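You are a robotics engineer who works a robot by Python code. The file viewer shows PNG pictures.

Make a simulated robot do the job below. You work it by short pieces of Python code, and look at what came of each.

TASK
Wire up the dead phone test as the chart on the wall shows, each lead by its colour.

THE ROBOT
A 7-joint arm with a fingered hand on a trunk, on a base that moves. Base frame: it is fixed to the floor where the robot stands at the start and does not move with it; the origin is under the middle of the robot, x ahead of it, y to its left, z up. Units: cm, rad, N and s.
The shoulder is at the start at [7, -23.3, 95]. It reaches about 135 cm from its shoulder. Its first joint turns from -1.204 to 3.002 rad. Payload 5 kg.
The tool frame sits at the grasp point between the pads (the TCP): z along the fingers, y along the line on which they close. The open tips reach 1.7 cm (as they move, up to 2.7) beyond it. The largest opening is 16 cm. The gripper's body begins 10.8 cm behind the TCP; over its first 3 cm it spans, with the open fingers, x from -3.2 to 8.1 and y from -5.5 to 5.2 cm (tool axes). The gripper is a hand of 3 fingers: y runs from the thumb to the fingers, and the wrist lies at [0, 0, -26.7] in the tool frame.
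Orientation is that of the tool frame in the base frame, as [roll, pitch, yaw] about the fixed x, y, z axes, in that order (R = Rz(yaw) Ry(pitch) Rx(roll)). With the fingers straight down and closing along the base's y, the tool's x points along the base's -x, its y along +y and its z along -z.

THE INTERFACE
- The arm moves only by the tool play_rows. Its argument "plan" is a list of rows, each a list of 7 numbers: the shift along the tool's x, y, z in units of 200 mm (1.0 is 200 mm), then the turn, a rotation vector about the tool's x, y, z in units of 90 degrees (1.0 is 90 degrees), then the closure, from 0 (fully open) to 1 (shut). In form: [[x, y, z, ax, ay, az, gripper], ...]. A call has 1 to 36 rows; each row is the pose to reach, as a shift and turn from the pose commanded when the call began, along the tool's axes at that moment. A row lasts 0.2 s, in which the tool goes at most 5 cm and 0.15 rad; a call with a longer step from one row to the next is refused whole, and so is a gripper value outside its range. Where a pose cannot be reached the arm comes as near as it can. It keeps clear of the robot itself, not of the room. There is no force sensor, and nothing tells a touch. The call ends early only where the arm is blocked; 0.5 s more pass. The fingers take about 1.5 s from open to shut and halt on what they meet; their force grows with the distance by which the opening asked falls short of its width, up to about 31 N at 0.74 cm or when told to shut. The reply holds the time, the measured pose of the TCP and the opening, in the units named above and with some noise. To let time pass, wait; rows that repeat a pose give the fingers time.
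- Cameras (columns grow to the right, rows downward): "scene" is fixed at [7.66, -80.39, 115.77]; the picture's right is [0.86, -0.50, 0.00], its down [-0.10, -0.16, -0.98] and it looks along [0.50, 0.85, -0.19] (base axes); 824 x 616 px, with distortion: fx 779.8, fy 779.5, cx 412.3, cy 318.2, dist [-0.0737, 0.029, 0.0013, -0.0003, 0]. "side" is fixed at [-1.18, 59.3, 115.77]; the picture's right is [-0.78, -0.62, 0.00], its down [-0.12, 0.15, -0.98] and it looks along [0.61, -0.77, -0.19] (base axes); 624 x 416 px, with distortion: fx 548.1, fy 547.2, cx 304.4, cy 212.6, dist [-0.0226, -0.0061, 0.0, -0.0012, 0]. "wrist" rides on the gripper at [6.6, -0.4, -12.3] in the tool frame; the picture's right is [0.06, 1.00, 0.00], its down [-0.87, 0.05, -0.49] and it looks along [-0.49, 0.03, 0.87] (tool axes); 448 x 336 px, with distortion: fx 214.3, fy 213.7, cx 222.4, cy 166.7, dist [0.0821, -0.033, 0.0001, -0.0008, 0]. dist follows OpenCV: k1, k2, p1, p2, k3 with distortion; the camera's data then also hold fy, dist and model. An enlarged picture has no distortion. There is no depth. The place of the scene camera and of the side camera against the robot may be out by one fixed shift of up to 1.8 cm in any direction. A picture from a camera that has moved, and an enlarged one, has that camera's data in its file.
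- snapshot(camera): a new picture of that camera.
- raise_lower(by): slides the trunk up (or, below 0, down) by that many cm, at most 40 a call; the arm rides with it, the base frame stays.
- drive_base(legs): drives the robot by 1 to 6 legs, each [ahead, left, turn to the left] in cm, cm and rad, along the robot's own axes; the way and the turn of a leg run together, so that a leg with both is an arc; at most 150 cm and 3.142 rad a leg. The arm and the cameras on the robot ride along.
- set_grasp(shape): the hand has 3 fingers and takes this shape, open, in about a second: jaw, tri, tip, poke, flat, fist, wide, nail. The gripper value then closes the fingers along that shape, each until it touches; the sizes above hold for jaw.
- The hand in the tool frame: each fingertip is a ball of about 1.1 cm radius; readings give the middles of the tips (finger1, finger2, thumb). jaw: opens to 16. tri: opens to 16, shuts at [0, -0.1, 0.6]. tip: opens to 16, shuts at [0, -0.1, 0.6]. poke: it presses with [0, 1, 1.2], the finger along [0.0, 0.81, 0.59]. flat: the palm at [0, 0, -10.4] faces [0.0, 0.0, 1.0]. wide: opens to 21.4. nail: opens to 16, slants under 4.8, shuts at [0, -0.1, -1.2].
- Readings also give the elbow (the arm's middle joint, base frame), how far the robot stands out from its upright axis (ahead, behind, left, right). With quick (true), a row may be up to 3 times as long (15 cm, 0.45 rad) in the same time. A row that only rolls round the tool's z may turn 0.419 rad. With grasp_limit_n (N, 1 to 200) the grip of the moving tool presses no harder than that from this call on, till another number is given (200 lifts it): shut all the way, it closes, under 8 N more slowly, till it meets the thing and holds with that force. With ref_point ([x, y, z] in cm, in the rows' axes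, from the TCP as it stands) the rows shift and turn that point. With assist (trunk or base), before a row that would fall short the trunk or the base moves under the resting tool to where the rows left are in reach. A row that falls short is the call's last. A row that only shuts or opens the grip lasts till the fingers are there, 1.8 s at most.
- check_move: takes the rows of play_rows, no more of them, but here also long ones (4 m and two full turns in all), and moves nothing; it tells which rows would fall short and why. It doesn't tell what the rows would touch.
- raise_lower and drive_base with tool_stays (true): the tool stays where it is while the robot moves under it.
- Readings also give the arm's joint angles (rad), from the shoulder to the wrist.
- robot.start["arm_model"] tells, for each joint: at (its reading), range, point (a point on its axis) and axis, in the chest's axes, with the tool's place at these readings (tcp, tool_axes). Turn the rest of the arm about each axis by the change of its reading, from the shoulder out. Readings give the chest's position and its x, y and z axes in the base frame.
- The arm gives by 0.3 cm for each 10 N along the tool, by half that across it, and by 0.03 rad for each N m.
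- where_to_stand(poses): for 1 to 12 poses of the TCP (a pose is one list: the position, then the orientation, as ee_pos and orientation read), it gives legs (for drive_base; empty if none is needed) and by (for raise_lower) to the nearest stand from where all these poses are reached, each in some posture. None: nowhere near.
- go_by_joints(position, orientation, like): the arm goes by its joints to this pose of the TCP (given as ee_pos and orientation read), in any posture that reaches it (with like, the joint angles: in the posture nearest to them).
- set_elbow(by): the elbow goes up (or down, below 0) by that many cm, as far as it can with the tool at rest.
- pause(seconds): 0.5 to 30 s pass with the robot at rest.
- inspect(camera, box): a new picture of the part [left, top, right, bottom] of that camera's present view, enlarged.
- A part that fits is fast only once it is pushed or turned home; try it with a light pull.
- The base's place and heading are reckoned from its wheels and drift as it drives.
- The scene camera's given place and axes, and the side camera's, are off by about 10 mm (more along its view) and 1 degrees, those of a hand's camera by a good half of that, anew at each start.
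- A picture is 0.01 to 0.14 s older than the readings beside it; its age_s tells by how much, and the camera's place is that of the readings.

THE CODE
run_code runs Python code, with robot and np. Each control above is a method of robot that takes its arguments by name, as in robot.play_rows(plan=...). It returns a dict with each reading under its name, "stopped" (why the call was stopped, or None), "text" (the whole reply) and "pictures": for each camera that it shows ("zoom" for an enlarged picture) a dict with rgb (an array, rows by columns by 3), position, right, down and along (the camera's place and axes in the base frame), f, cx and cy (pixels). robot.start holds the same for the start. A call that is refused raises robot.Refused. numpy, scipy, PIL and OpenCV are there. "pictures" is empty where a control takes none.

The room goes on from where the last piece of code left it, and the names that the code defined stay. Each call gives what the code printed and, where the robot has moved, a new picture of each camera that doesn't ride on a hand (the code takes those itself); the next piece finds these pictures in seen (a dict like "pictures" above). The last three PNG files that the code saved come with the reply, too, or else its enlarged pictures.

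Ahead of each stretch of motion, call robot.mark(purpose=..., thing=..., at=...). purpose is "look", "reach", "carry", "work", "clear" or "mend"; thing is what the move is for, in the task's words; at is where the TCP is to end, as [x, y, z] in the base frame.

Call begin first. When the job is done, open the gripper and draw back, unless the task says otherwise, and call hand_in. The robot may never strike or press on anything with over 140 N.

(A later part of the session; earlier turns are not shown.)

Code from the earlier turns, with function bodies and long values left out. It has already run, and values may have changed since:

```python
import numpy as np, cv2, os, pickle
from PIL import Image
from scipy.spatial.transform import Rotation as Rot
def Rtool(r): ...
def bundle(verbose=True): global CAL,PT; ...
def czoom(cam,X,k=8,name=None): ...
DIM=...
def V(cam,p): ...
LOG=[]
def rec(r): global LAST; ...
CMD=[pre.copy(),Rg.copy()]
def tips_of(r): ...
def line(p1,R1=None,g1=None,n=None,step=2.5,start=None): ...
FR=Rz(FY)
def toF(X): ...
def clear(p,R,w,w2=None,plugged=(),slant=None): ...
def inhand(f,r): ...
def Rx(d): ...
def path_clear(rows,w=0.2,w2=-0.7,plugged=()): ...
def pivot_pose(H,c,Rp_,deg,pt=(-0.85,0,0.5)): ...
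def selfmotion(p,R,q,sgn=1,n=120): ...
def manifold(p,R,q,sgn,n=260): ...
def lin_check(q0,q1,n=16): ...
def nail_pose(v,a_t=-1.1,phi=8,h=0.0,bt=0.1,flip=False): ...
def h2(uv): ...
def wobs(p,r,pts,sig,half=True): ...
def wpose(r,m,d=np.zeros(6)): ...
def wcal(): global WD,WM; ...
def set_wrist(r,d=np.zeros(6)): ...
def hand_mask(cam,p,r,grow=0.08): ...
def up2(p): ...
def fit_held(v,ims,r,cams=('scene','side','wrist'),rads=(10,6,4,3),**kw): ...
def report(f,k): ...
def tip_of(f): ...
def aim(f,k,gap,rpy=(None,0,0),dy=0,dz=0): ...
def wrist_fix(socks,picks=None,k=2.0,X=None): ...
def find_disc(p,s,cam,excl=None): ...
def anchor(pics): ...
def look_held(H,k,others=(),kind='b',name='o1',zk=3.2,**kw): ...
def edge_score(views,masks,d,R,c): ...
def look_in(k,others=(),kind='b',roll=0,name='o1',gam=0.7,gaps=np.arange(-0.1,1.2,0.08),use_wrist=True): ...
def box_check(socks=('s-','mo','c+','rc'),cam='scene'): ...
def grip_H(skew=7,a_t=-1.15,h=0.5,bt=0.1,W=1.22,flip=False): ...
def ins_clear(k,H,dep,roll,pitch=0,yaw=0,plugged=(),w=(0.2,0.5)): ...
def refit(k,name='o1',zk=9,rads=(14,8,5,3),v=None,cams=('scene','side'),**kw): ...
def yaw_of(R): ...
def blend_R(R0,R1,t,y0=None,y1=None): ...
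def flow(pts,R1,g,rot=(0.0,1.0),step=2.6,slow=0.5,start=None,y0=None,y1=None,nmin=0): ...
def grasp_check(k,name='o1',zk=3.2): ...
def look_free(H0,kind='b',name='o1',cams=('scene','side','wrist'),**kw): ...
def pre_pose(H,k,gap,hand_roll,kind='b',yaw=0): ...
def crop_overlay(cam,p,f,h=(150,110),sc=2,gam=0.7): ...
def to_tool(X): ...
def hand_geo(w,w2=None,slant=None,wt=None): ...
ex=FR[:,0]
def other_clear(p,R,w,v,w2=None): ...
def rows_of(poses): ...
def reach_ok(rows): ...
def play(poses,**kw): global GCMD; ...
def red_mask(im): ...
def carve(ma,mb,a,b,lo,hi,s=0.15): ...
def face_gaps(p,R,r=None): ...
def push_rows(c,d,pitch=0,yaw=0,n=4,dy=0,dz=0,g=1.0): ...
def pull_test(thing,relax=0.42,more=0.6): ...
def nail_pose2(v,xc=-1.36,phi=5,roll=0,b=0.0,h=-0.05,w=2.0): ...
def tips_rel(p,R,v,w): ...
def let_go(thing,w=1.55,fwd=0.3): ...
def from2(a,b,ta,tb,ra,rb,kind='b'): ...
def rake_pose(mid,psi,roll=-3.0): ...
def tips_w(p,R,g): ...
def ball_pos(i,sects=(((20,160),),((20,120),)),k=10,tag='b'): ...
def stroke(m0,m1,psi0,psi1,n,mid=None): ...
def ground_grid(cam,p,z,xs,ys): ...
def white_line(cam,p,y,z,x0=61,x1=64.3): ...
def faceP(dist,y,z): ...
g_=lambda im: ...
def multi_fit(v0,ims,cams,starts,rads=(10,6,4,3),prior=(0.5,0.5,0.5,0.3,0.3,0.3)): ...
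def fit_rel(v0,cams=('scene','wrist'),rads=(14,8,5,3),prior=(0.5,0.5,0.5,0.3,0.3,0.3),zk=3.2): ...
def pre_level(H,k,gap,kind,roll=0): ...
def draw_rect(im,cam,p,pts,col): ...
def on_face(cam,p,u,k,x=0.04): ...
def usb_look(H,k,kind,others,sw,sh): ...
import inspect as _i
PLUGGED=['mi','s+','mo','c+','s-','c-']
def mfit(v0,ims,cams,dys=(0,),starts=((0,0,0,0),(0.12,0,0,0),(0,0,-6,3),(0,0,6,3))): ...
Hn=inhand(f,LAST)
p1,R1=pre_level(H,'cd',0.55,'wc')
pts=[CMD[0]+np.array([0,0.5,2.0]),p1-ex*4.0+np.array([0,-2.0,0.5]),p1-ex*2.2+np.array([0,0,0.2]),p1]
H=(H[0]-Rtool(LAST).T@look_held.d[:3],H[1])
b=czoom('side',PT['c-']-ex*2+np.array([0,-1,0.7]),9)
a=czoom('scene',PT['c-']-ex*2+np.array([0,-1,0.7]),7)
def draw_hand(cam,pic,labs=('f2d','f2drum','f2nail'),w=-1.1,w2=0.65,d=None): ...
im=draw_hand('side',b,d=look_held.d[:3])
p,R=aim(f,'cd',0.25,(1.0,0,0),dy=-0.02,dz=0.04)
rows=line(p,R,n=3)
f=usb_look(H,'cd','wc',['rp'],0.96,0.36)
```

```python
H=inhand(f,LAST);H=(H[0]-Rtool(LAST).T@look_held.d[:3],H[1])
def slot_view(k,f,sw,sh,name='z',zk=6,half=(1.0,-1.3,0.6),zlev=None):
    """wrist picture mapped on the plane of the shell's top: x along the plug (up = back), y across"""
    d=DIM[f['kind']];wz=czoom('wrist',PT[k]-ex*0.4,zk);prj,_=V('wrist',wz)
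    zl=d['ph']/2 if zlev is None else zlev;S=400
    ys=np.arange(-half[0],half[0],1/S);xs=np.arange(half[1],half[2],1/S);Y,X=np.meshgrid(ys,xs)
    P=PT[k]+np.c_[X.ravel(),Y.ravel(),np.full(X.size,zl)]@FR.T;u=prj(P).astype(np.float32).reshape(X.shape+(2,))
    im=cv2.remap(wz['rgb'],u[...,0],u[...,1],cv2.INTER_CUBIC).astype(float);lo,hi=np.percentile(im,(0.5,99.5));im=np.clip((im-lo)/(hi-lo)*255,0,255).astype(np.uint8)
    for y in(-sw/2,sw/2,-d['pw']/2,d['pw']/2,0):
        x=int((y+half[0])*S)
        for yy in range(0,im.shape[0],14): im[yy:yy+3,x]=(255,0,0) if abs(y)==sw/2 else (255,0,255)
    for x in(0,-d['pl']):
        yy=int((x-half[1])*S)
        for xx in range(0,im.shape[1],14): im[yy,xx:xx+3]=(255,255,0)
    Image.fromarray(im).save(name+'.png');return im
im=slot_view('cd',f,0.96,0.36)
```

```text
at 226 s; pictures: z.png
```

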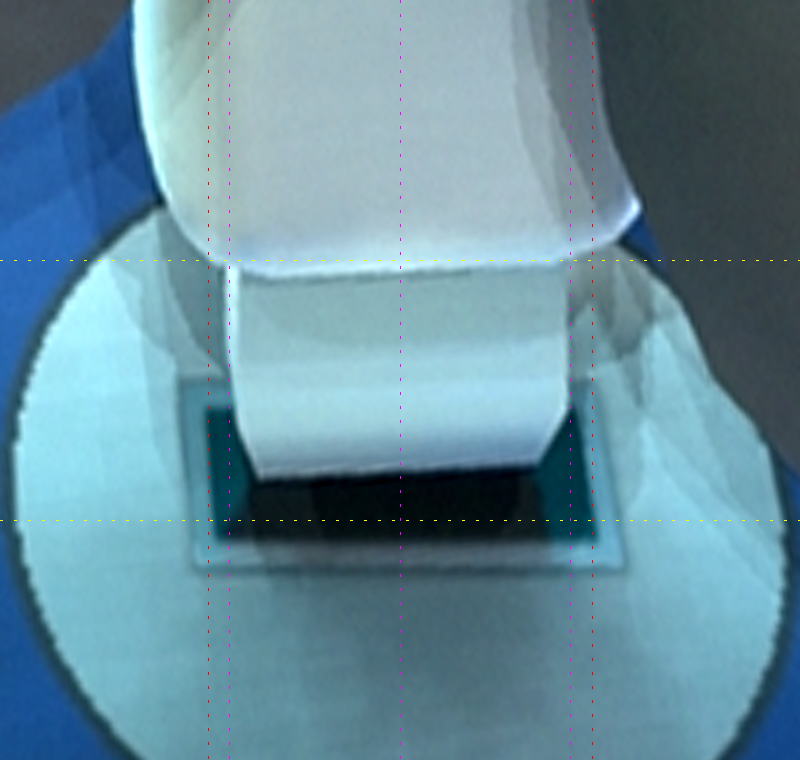

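```python
p,R=aim(f,'cd',-0.30,(0.0,0,0.3),dy=0.0,dz=0.03);print((p-CMD[0])@FR)
rows=line(p,R,n=3)
robot.mark(purpose='work',thing='white lead, small plug into cradle DATA',at=p.tolist())
r=play(rows,grasp_limit_n=12)
f=usb_look(H,'cd','wc',['rp'],0.96,0.36)
im=slot_view('cd',f,0.96,0.36)
```

```text
[ 0.358  0.021 -0.006]
t 227.1 stopped None pos [61.29, -11.45, 86.34] ori [3.073, 0.022, -2.996] w 0.0
  tips [[1.53, 0.41, -1.5], [-1.51, 1.42, -1.09], [-0.06, -1.48, -1.15]] 
  q [1.414, 0.574, -2.039, 1.915, -1.011, -0.302, 1.129] elbow [55.03, -50.85, 142.35] trunk [-91.0, 3.0] base [0.36, -0.04, -0.003]
  err [-0.113  0.007 -0.104] rot err [-0.001  0.002  0.001]
  wrist anchored on 1 by [-0.005 -0.016 -0.008  0.     0.    -0.   ] cost 0.03
tip rel socket [ 0.069 -0.023 -0.032] rpy [ 1.28  -1.215  0.988] med 0.38888154156944665 86
  moved from prediction [-0.023  0.014  0.003] [ 1.546 -1.524  0.827]
[[-2.94  0.08  1.44]
 [-0.01  1.38  1.07]
 [-1.19 -1.64  0.99]]
at 227 s; pictures: scene, side, o1.png, s.png, z.png
```

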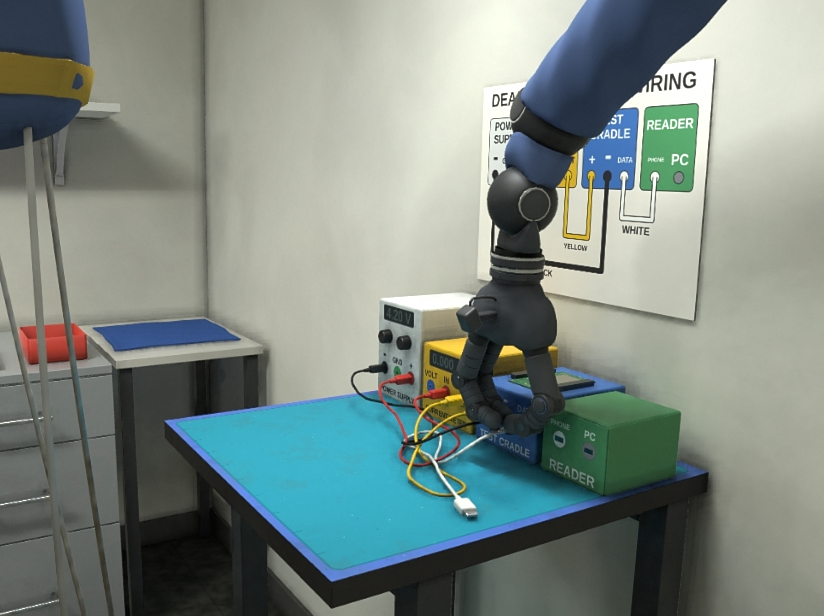

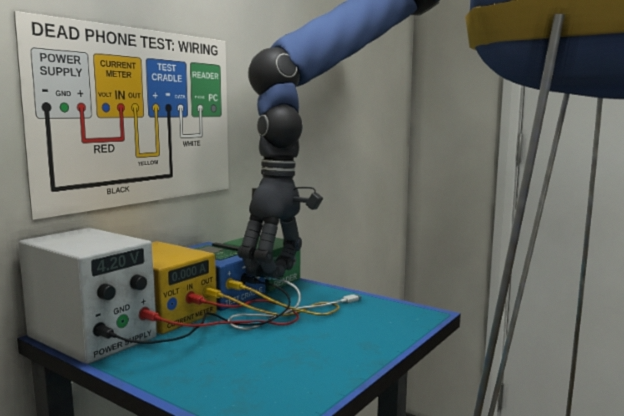

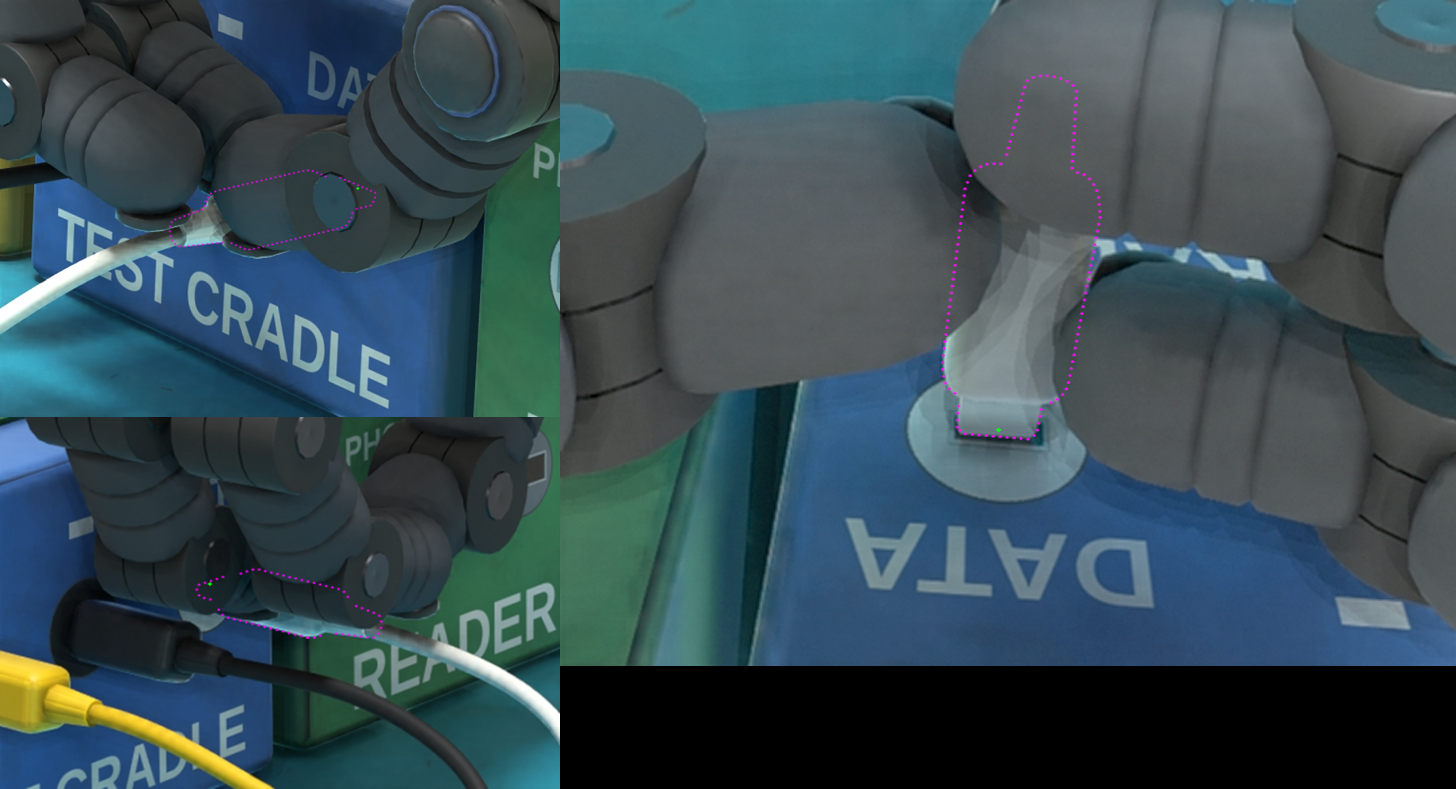

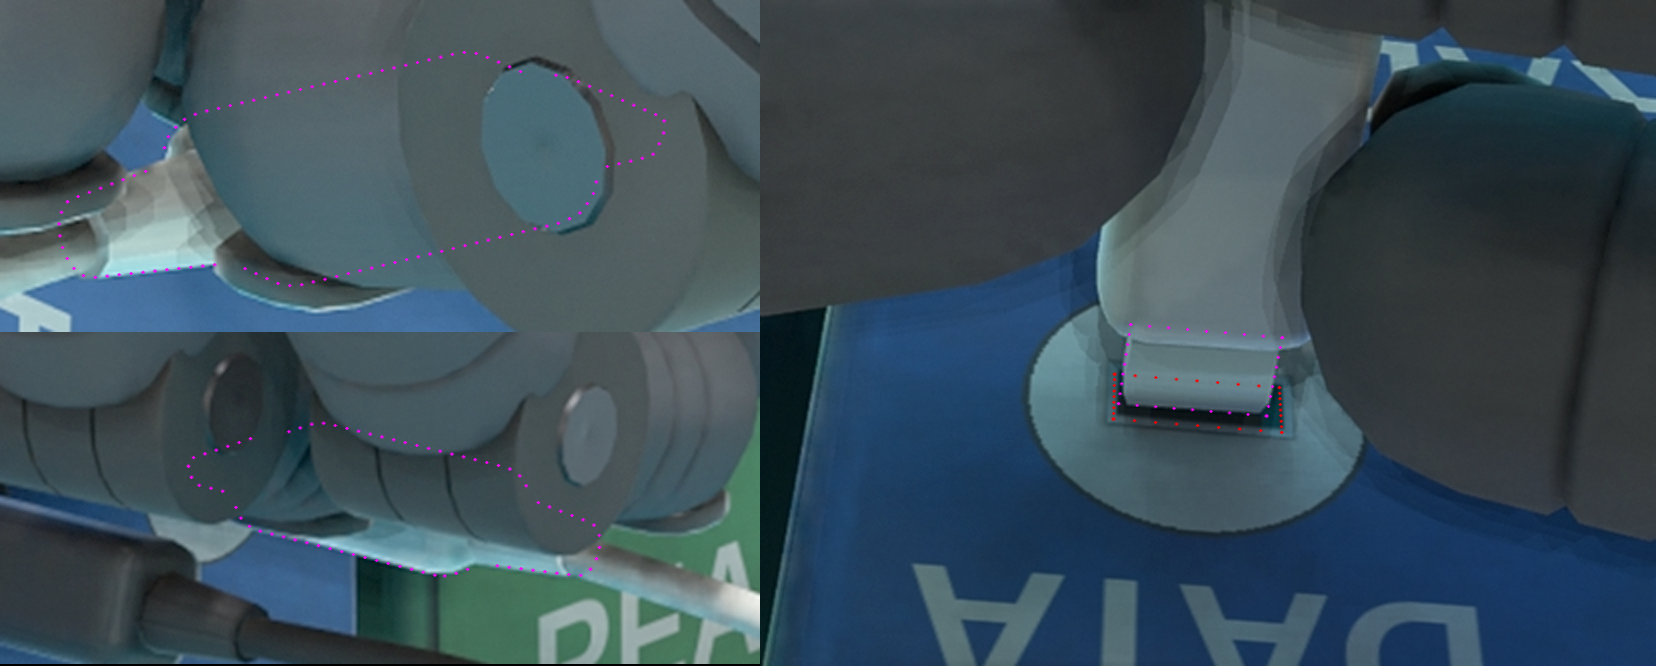

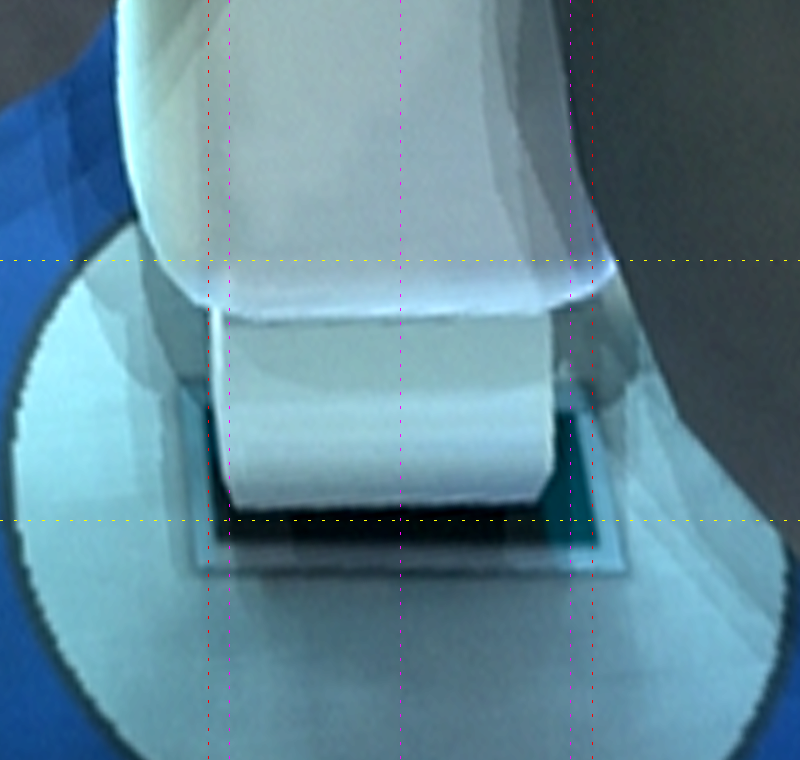

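```python
H=inhand(f,LAST);H=(H[0]-Rtool(LAST).T@look_held.d[:3],H[1]);print(H[0])
rows=push_rows(tip_of(f),0.35,pitch=0.5,yaw=-0.5,n=3,dy=0.03,dz=0.06)
robot.mark(purpose='work',thing='white lead, small plug into cradle DATA',at=rows[-1][0].tolist())
r=play(rows,grasp_limit_n=12)
f=usb_look(H,'cd','wc',['rp'],0.96,0.36)
im=slot_view('cd',f,0.96,0.36)
```

```text
[-1.396 -0.007 -0.084]
t 228.1 stopped None pos [61.69, -11.35, 86.45] ori [3.071, 0.019, -3.006] w 0.0
  tips [[1.53, 0.41, -1.5], [-1.51, 1.42, -1.09], [-0.06, -1.48, -1.15]] 
  q [1.414, 0.574, -2.035, 1.908, -1.012, -0.295, 1.133] elbow [55.03, -50.85, 142.35] trunk [-91.0, 3.0] base [0.36, -0.04, -0.003]
  err [-0.059  0.037 -0.082] rot err [ 0.    -0.004  0.   ]
  wrist anchored on 1 by [-0.023 -0.041 -0.028 -0.     0.    -0.   ] cost 0.24
tip rel socket [0.404 0.033 0.082] rpy [ 4.486 -3.452  0.537] med 0.3002117260297723 73
  moved from prediction [-0.049  0.024 -0.049] [ 3.112 -2.41   0.246]
[[-2.83  0.15  1.6 ]
 [ 0.09  1.42  1.04]
 [-1.1  -1.6   1.18]]
at 228 s; pictures: scene, side, o1.png, s.png, z.png
```

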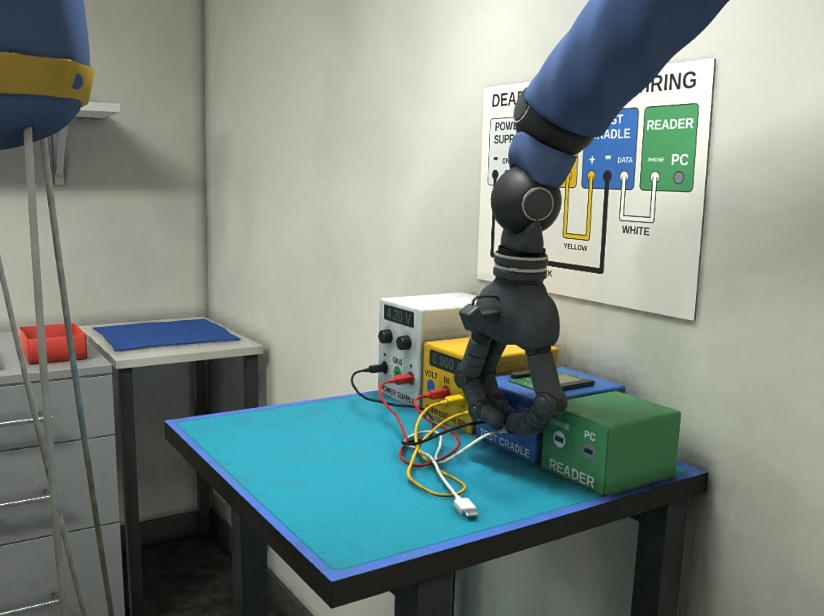

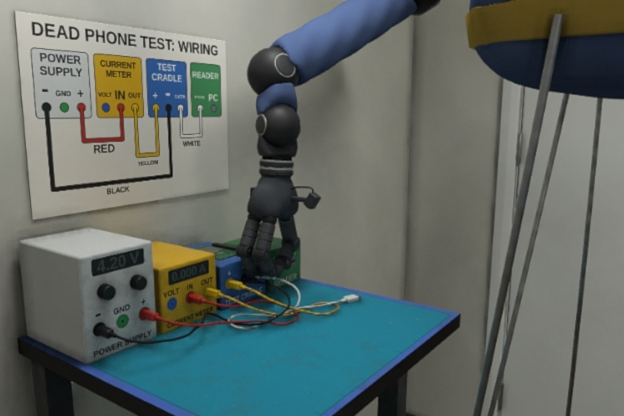

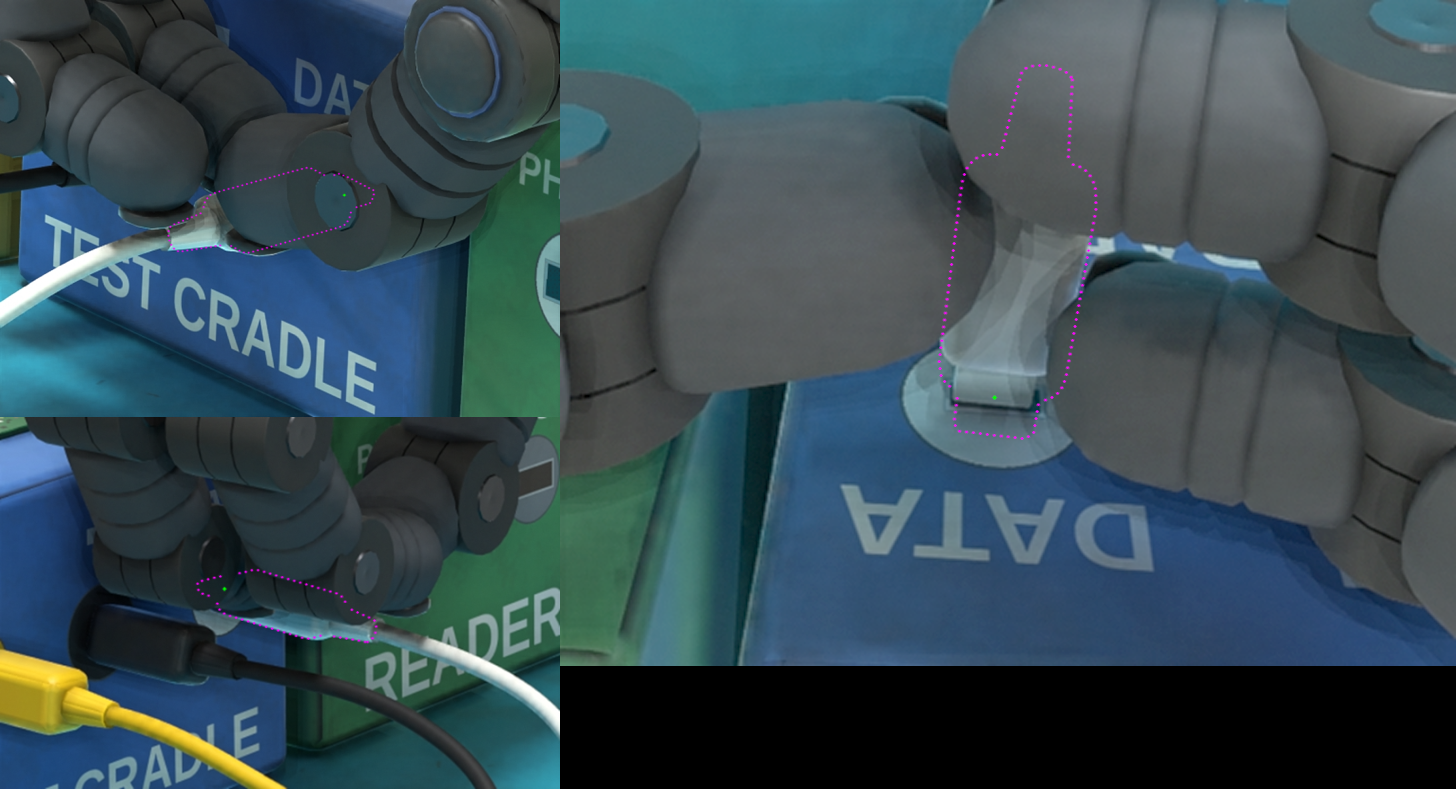

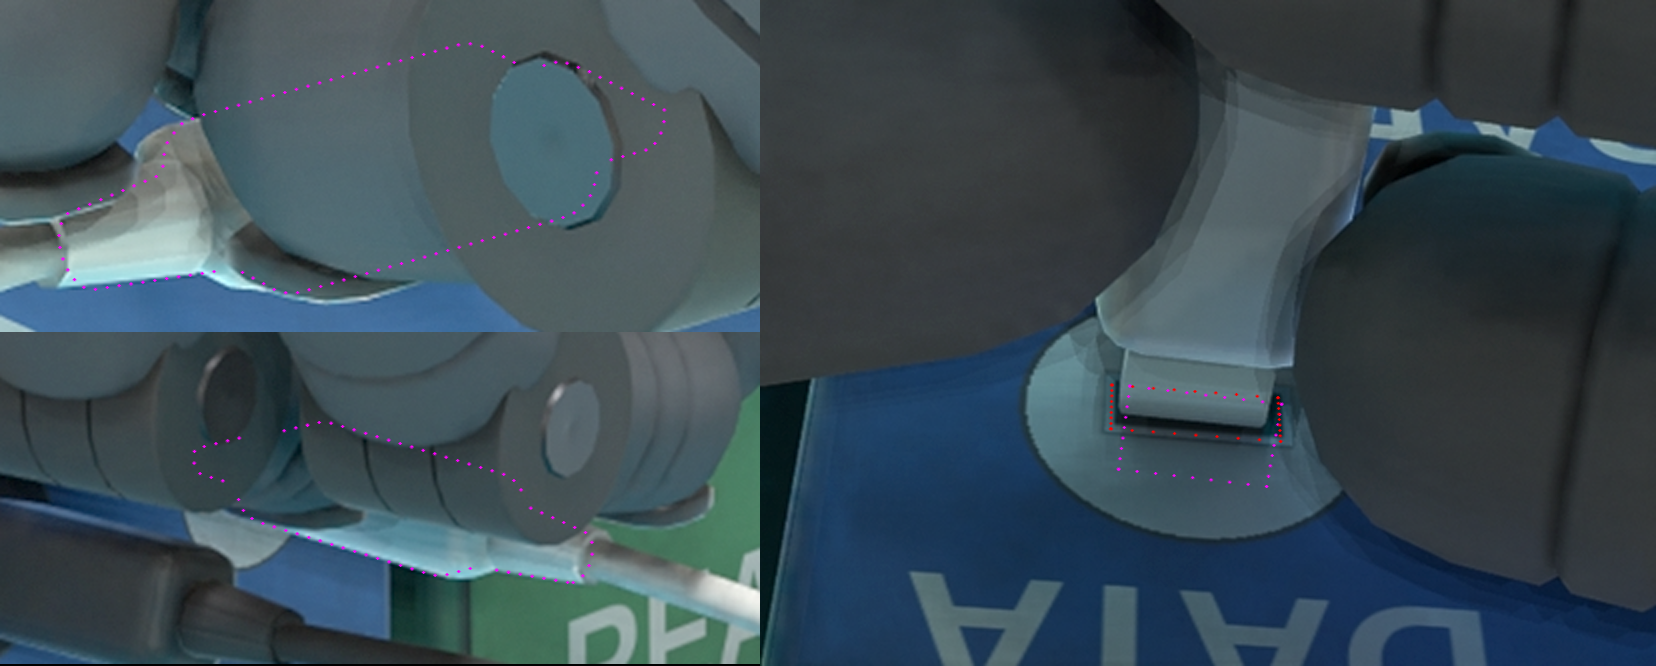

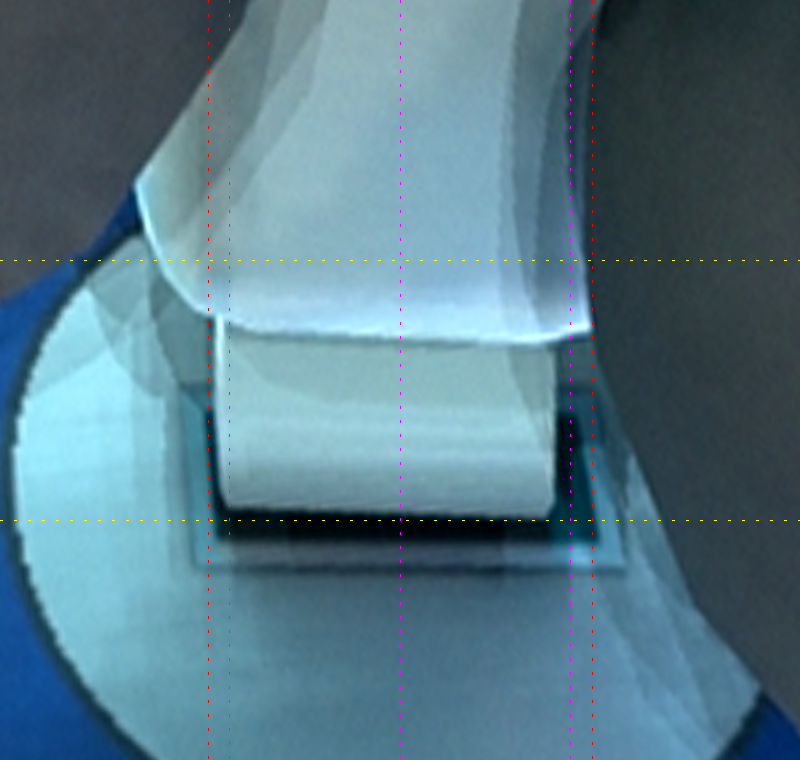

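```python
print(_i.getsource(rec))
a,b,wz=look_held.pics
v=dict(c=PT['cd']-ex*(0.5+1.3),R=FR@Rx(2),kind='wc')
cams=('scene','side','wrist')
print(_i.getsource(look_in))
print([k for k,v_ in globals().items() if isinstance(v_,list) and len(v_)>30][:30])
```

```text
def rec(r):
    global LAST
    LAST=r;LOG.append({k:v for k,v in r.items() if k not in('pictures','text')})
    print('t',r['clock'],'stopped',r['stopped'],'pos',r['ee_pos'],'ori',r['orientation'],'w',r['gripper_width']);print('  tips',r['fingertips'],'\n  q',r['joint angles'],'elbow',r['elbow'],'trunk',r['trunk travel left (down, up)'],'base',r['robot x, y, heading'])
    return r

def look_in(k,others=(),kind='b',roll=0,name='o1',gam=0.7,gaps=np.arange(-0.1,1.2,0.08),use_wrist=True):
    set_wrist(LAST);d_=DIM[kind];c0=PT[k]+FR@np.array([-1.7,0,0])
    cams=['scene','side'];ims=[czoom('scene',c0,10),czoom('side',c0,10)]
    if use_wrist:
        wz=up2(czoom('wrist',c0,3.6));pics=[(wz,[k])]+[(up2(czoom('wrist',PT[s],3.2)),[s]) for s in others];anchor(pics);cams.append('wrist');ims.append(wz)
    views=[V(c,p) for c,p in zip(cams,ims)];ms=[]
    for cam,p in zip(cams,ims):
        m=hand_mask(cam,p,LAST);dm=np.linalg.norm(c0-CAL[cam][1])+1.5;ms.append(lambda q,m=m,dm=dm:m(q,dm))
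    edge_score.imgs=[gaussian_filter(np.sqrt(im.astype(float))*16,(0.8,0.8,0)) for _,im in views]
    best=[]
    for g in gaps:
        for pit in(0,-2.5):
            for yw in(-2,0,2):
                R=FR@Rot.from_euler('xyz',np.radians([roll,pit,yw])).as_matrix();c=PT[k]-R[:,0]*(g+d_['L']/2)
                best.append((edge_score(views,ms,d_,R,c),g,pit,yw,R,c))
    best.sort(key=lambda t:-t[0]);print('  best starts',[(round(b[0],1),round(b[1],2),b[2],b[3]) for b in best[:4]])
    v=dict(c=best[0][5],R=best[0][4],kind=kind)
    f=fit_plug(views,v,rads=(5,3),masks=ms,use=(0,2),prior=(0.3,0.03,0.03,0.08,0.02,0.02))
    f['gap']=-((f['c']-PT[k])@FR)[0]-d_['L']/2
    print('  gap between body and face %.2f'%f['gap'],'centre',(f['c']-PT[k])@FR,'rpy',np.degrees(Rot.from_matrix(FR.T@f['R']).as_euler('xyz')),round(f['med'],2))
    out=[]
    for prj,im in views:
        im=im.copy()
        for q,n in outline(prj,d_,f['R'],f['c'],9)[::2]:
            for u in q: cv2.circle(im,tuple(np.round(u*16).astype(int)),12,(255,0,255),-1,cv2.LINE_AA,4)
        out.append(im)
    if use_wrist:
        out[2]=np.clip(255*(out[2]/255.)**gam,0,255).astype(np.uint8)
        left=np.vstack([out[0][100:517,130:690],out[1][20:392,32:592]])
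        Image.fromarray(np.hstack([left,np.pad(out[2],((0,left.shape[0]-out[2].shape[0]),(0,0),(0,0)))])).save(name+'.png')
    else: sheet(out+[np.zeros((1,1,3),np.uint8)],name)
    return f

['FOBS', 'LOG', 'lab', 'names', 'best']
at 228 s; pictures: none, as the robot has not moved
```

```python
for i,l in enumerate(LOG):
    if l['ee_pos'][0]>59.3 and 85.5<l['ee_pos'][2]<87.6: print(i,l['clock'],((np.array(l['ee_pos'])-PT['cd'])@FR).round(2),l['gripper_width'],l['fingertips'],np.degrees(l['orientation']).round(1))
f=look_in('cd',['rp'],'wc',roll=3,gaps=np.arange(0.40,0.62,0.04))
d=look_held.d[:3]
print(((tips_of(LAST)+d-f['c'])@f['R']).round(2));print(clear(np.array(LAST['ee_pos'])+d,Rtool(LAST),-1.3,0.65,PLUGGED))
```

```text
23 58.2 [-4.32 16.27 -0.61] 0.52 [[1.45, 1.17, -1.04], [-1.59, 1.42, -1.12], [0.04, -1.63, -1.28]] [ 179.7   -0.1 -175.8]
24 59.4 [-3.86 16.48 -0.74] 0.52 [[1.45, 1.17, -1.04], [-1.59, 1.42, -1.12], [0.04, -1.63, -1.28]] [ 180.     2.4 -175.1]
25 60.7 [-3.15 16.29 -0.73] 0.51 [[1.45, 1.17, -1.04], [-1.59, 1.42, -1.12], [0.04, -1.63, -1.28]] [ 179.9    2.4 -175. ]
26 61.5 [-2.79 16.28 -0.71] 0.51 [[1.45, 1.17, -1.04], [-1.59, 1.42, -1.12], [0.04, -1.63, -1.28]] [ 180.     2.4 -175. ]
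27 62.2 [-2.37 16.32 -0.71] 0.51 [[1.58, 1.03, -1.12], [-1.59, 1.42, -1.12], [0.04, -1.63, -1.28]] [ 180.     2.4 -175. ]
28 63.4 [-2.2  16.29 -0.64] 1.6 [[1.49, 1.84, -1.18], [-1.44, 1.93, -1.15], [-0.05, -1.98, -1.26]] [ 180.     2.4 -175. ]
29 64.3 [-3.18 16.22 -0.95] 1.54 [[1.49, 1.84, -1.18], [-1.44, 1.93, -1.15], [-0.06, -1.87, -1.29]] [ 180.     2.8 -171.1]
30 65.2 [-3.19 16.24 -0.96] 0.51 [[1.48, 0.94, -1.08], [-1.48, 1.45, -1.06], [-0.07, -1.8, -1.3]] [ 179.9    2.6 -171.3]
33 68.5 [-2.55 16.51 -0.95] 0.24 [[1.5, 0.71, -1.14], [-1.48, 1.15, -1.21], [-0.02, -1.56, -1.31]] [ 180.     2.6 -171.1]
34 70.1 [-2.78 16.52 -0.81] 0.22 [[1.5, 0.71, -1.14], [-1.48, 1.28, -1.09], [0.01, -1.72, -1.27]] [ 179.9    2.6 -171.3]
35 71.1 [-2.83 16.69 -0.8 ] 1.82 [[1.39, 2.06, -1.09], [-1.53, 2.01, -1.04], [-0.01, -2.24, -1.31]] [ 179.9    2.6 -171.1]
40 86.2 [-4.14 25.53 -0.57] 0.31 [[1.41, 0.71, -1.27], [-1.47, 1.45, -1.19], [0.01, -1.57, -1.38]] [ 157.6   -0.1 -177. ]
41 87.2 [-3.65 25.68 -0.56] 0.31 [[1.41, 0.71, -1.27], [-1.47, 1.45, -1.19], [0.01, -1.57, -1.38]] [ 157.6   -0.1 -177. ]
42 88.7 [-2.79 25.65 -0.45] 0.26 [[1.41, 0.71, -1.27], [-1.51, 1.31, -1.14], [0.01, -1.57, -1.38]] [ 157.6   -0.2 -176.9]
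43 89.7 [-2.6  25.7  -0.63] 0.27 [[1.41, 0.71, -1.27], [-1.51, 1.31, -1.14], [0.01, -1.57, -1.38]] [ 157.6    2.2 -177.2]
44 91.0 [-3.12 25.58 -0.68] 0.2 [[1.41, 0.71, -1.27], [-1.46, 1.43, -1.04], [0.01, -1.57, -1.38]] [ 157.7    2.2 -177.4]
49 110.4 [-4.66 13.01 -0.71] 0.33 [[1.55, 0.66, -1.1], [-1.53, 1.54, -1.08], [0.01, -1.55, -1.24]] [ 159.    -2.6 -179.6]
50 111.9 [-3.43 13.17 -0.65] 0.33 [[1.55, 0.66, -1.1], [-1.53, 1.54, -1.08], [0.01, -1.55, -1.24]] [ 158.8   -1.9 -179. ]
51 113.1 [-2.57 12.98 -0.69] 0.27 [[1.55, 0.66, -1.1], [-1.48, 1.42, -1.26], [0.02, -1.5, -1.31]] [ 159.1   -0.5 -178.4]
52 113.9 [-2.41 13.09 -0.58] 0.28 [[1.55, 0.66, -1.1], [-1.48, 1.42, -1.26], [0.02, -1.5, -1.31]] [ 159.1    0.5 -177.6]
53 114.9 [-2.89 13.03 -0.72] 0.28 [[1.55, 0.66, -1.1], [-1.49, 1.49, -1.14], [-0.02, -1.61, -1.33]] [ 159.     0.6 -177.7]
58 132.8 [-4.49  7.64 -0.69] 0.33 [[1.42, 0.66, -1.06], [-1.56, 1.42, -1.04], [-0.01, -1.58, -1.3]] [ 166.9   -1.8 -176.4]
59 133.6 [-4.24  7.62 -0.6 ] 0.33 [[1.42, 0.66, -1.06], [-1.56, 1.42, -1.04], [-0.01, -1.58, -1.3]] [ 167.1   -1.5 -175.9]
60 134.7 [-3.21  7.7  -0.57] 0.29 [[1.41, 0.77, -1.09], [-1.56, 1.42, -1.04], [-0.01, -1.58, -1.3]] [ 167.1   -1.4 -175.8]
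61 135.8 [-2.46  7.68 -0.6 ] 0.18 [[1.56, 0.72, -1.05], [-1.5, 1.26, -1.11], [-0.01, -1.58, -1.3]] [ 167.2    0.4 -174.6]
62 137.0 [-2.65  7.66 -0.7 ] 0.15 [[1.54, 0.78, -0.99], [-1.42, 1.35, -1.12], [-0.01, -1.58, -1.3]] [ 167.2    0.6 -174.8]
70 153.0 [-3.35 32.83 -0.44] 0.28 [[1.53, 0.68, -1.1], [-1.47, 1.42, -1.15], [-0.01, -1.56, -1.36]] [ 178.8    0.3 -178.8]
71 154.0 [-2.55 32.88 -0.56] 0.2 [[1.55, 0.5, -1.07], [-1.47, 1.42, -1.15], [-0.01, -1.56, -1.36]] [ 178.9    3.1 -178.9]
72 155.2 [-2.85 32.79 -0.63] 0.19 [[1.46, 0.66, -1.07], [-1.5, 1.44, -1.1], [-0.01, -1.56, -1.36]] [ 178.9    3.2 -179. ]
77 168.9 [-4.76  4.06 -0.51] 0.17 [[1.53, 0.45, -1.18], [-1.4, 1.39, -1.16], [-0.04, -1.52, -1.33]] [ 160.    -1.7 -179. ]
78 170.2 [-4.49  4.19 -0.5 ] 0.17 [[1.53, 0.45, -1.18], [-1.4, 1.39, -1.16], [-0.04, -1.52, -1.33]] [159.9   1.3 179.6]
79 172.1 [-3.43  4.28 -0.58] 0.17 [[1.53, 0.45, -1.18], [-1.4, 1.39, -1.16], [-0.04, -1.52, -1.33]] [159.9   1.3 179.6]
80 173.1 [-2.77  4.14 -0.61] 0.14 [[1.53, 0.45, -1.18], [-1.4, 1.39, -1.16], [-0.04, -1.52, -1.33]] [159.9   2.4 179.7]
81 174.4 [-3.12  4.16 -0.58] 0.11 [[1.5, 0.56, -1.22], [-1.4, 1.39, -1.16], [-0.05, -1.62, -1.21]] [159.9   3.  179.6]
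94 205.8 [-3.81  0.13 -0.25] 0.3 [[1.46, 0.86, -1.09], [-1.48, 1.41, -1.07], [-0.02, -1.5, -1.28]] [ 167.7    6.1 -177.8]
95 206.9 [-3.34  0.13 -0.18] 0.3 [[1.46, 0.86, -1.09], [-1.48, 1.41, -1.07], [-0.02, -1.5, -1.28]] [ 171.9    6.3 -178. ]
96 207.8 [-3.03  0.22 -0.34] 0.3 [[1.46, 0.86, -1.09], [-1.48, 1.41, -1.07], [-0.02, -1.5, -1.28]] [ 171.4    6.6 -178. ]
97 208.9 [-2.4   0.05 -0.23] 0.3 [[1.48, 0.9, -0.95], [-1.48, 1.41, -1.07], [-0.01, -1.5, -1.36]] [ 171.4    6.6 -178. ]
107 225.1 [-4.06 -0.21 -0.04] 0.09 [[1.54, 0.51, -1.4], [-1.51, 1.42, -1.09], [0.01, -1.45, -1.26]] [ 169.8    1.6 -171.1]
108 226.1 [-3.47 -0.24 -0.15] 0.09 [[1.54, 0.51, -1.4], [-1.51, 1.42, -1.09], [-0.06, -1.48, -1.15]] [ 177.6    1.  -171. ]
109 227.1 [-3.26 -0.18 -0.18] 0.0 [[1.53, 0.41, -1.5], [-1.51, 1.42, -1.09], [-0.06, -1.48, -1.15]] [ 176.1    1.3 -171.7]
110 228.1 [-2.86 -0.09 -0.07] 0.0 [[1.53, 0.41, -1.5], [-1.51, 1.42, -1.09], [-0.06, -1.48, -1.15]] [ 176.     1.1 -172.2]
  wrist anchored on 1 by [-0.022 -0.045 -0.027 -0.     0.    -0.   ] cost 0.26
  best starts [(np.float64(13.8), np.float64(0.48), -2.5, 0), (np.float64(13.2), np.float64(0.44), -2.5, -2), (np.float64(13.0), np.float64(0.52), -2.5, 0), (np.float64(12.9), np.float64(0.4), -2.5, -2)]
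  gap between body and face 0.50 centre [-1.797  0.009 -0.056] rpy [ 4.738 -2.005 -0.16 ] 0.3
[[-2.61  0.12  1.54]
 [ 0.3   1.43  1.05]
 [-0.85 -1.6   1.17]]
{'cradle': (0.53, 'f2d'), 'reader': (1.04, 'tdrum'), 'plug c-': (0.12, 'f2d')}
at 228 s; pictures: o1.png
```

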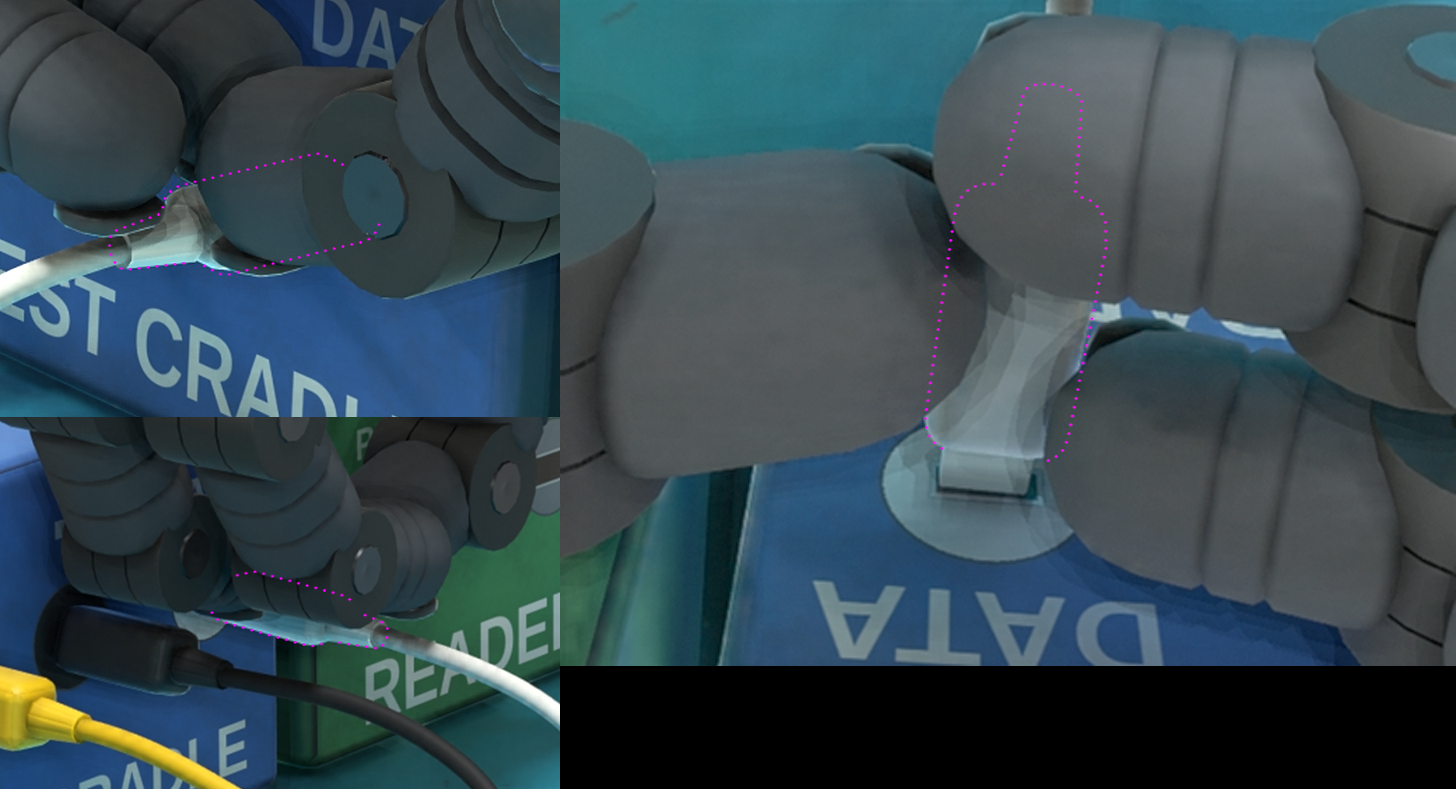

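```python
H=inhand(f,LAST);H=(H[0]-Rtool(LAST).T@look_held.d[:3],H[1]);print(H[0])
rows=push_rows(tip_of(f),0.36,pitch=0.0,yaw=0,n=4,dy=0.03,dz=0.0)
rows=[(CMD[0].copy(),CMD[1].copy(),1.0)]+rows
robot.mark(purpose='work',thing='white lead, small plug into cradle DATA',at=rows[-1][0].tolist())
r=play(rows,grasp_limit_n=28)
f=look_in('cd',['rp'],'wc',roll=3,gaps=np.arange(-0.04,0.62,0.04))
def last_anchor(k,others=()):
    return anchor([(up2(czoom('wrist',PT[k]-ex*1.7,3.6)),[k])]+[(up2(czoom('wrist',PT[s],3.2)),[s]) for s in others])
d=last_anchor('cd',['rp'])[:3]
print(((tips_of(LAST)+d-f['c'])@f['R']).round(2));print(clear(np.array(LAST['ee_pos'])+d,Rtool(LAST),-1.3,0.65,PLUGGED))
im=slot_view('cd',f,0.96,0.36)
```

```text
[-1.094  0.038 -0.017]
t 229.5 stopped None pos [61.93, -11.19, 86.49] ori [3.071, 0.022, -3.004] w 0.0
  tips [[1.47, 0.03, -1.56], [-1.53, 1.3, -1.08], [0.05, -1.2, -1.1]] 
  q [1.414, 0.571, -2.032, 1.899, -1.012, -0.29, 1.127] elbow [55.4, -50.69, 142.18] trunk [-91.0, 3.0] base [0.36, -0.04, -0.003]
  err [-0.178  0.153 -0.042] rot err [ 0.001 -0.007  0.002]
  wrist anchored on 0 by [0. 0. 0. 0. 0. 0.] cost 0.0
  best starts [(np.float64(11.4), np.float64(0.32), -2.5, -2), (np.float64(11.2), np.float64(0.24), -2.5, -2), (np.float64(11.1), np.float64(0.28), -2.5, -2), (np.float64(11.0), np.float64(0.36), -2.5, -2)]
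  gap between body and face 0.33 centre [-1.631  0.055 -0.078] rpy [-0.415 -2.974 -4.095] 0.34
  wrist anchored on 0 by [0. 0. 0. 0. 0. 0.] cost 0.0
[[-2.36 -0.42  1.7 ]
 [ 0.36  1.38  1.24]
 [-0.77 -1.34  1.09]]
{'cradle': (0.27, 'f2d'), 'reader': (0.81, 'tdrum'), 'plug c-': (0.11, 'f2d')}
at 230 s; pictures: scene, side, o1.png, z.png
```

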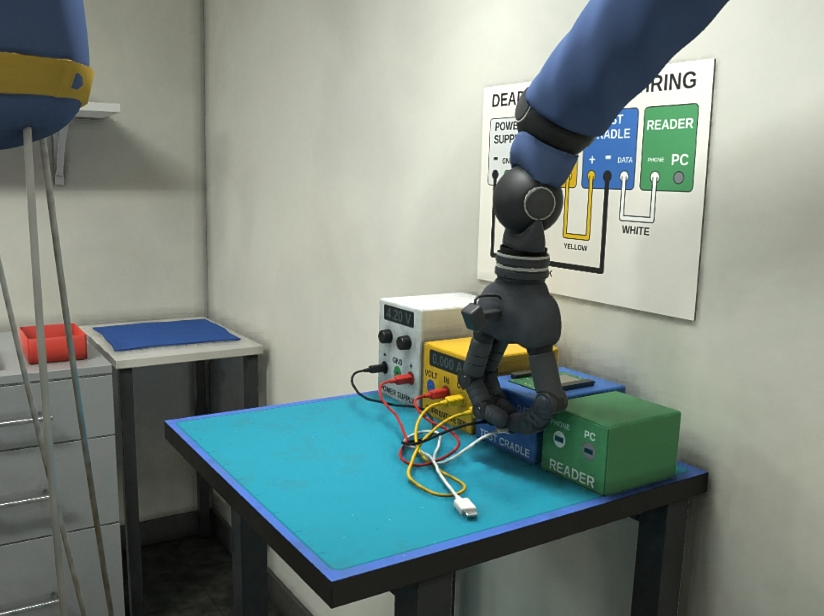

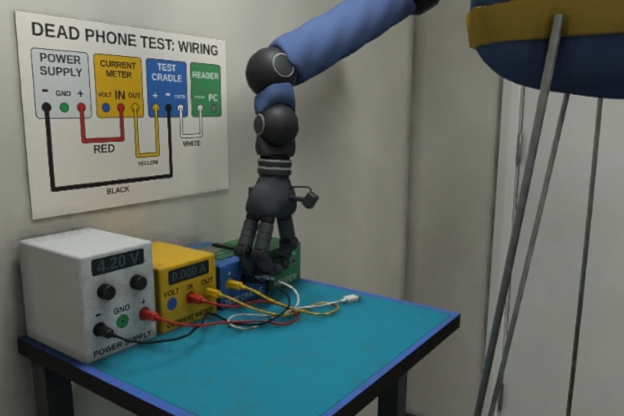

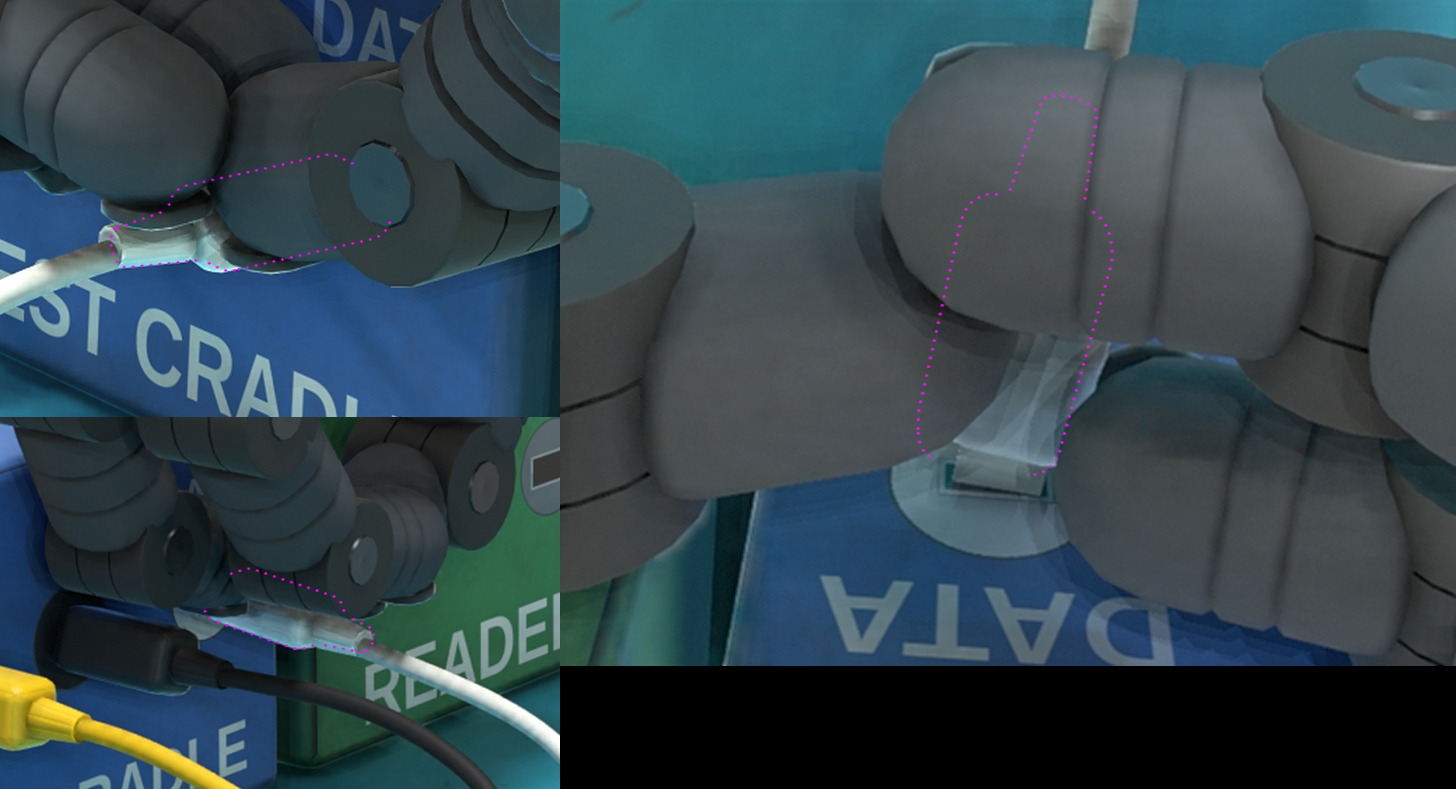

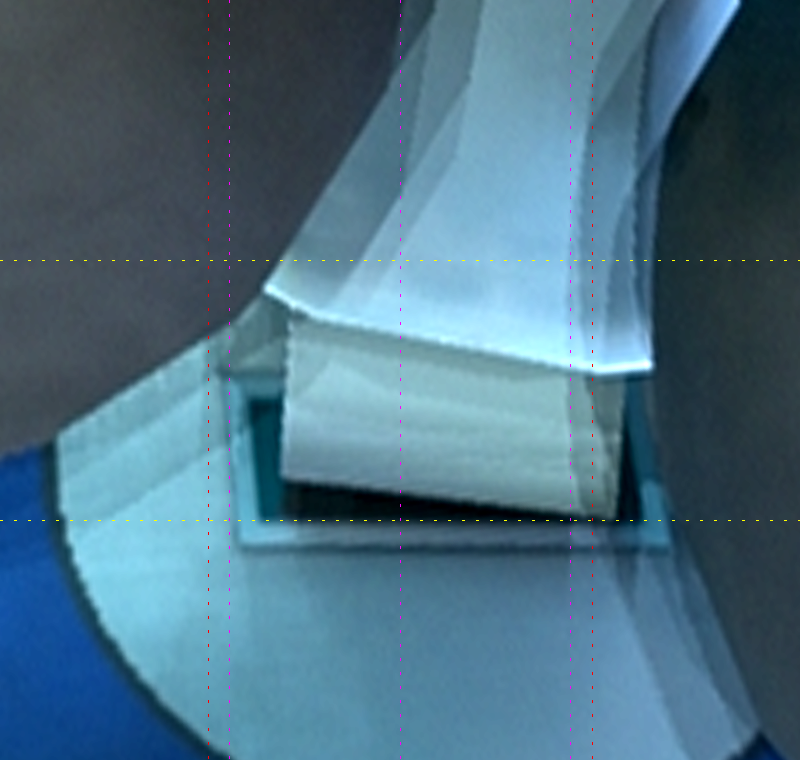

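```python
c0=PT['cd']-ex*2.3
a=czoom('scene',c0,16);b=czoom('side',c0,14)
def G_(p,g=0.7): return np.clip(255*(p['rgb']/255.)**g,0,255).astype(np.uint8)
Image.fromarray(np.hstack([G_(a),np.pad(G_(b),((0,a['rgb'].shape[0]-b['rgb'].shape[0]),(0,0),(0,0)))])).save('a.png')
box_check()
```

```text
   s- [ 0.1 -0.5]   mo [0.1 3. ]   c+ None   rc [-0.6  0.4]
at 230 s; pictures: a.png
```

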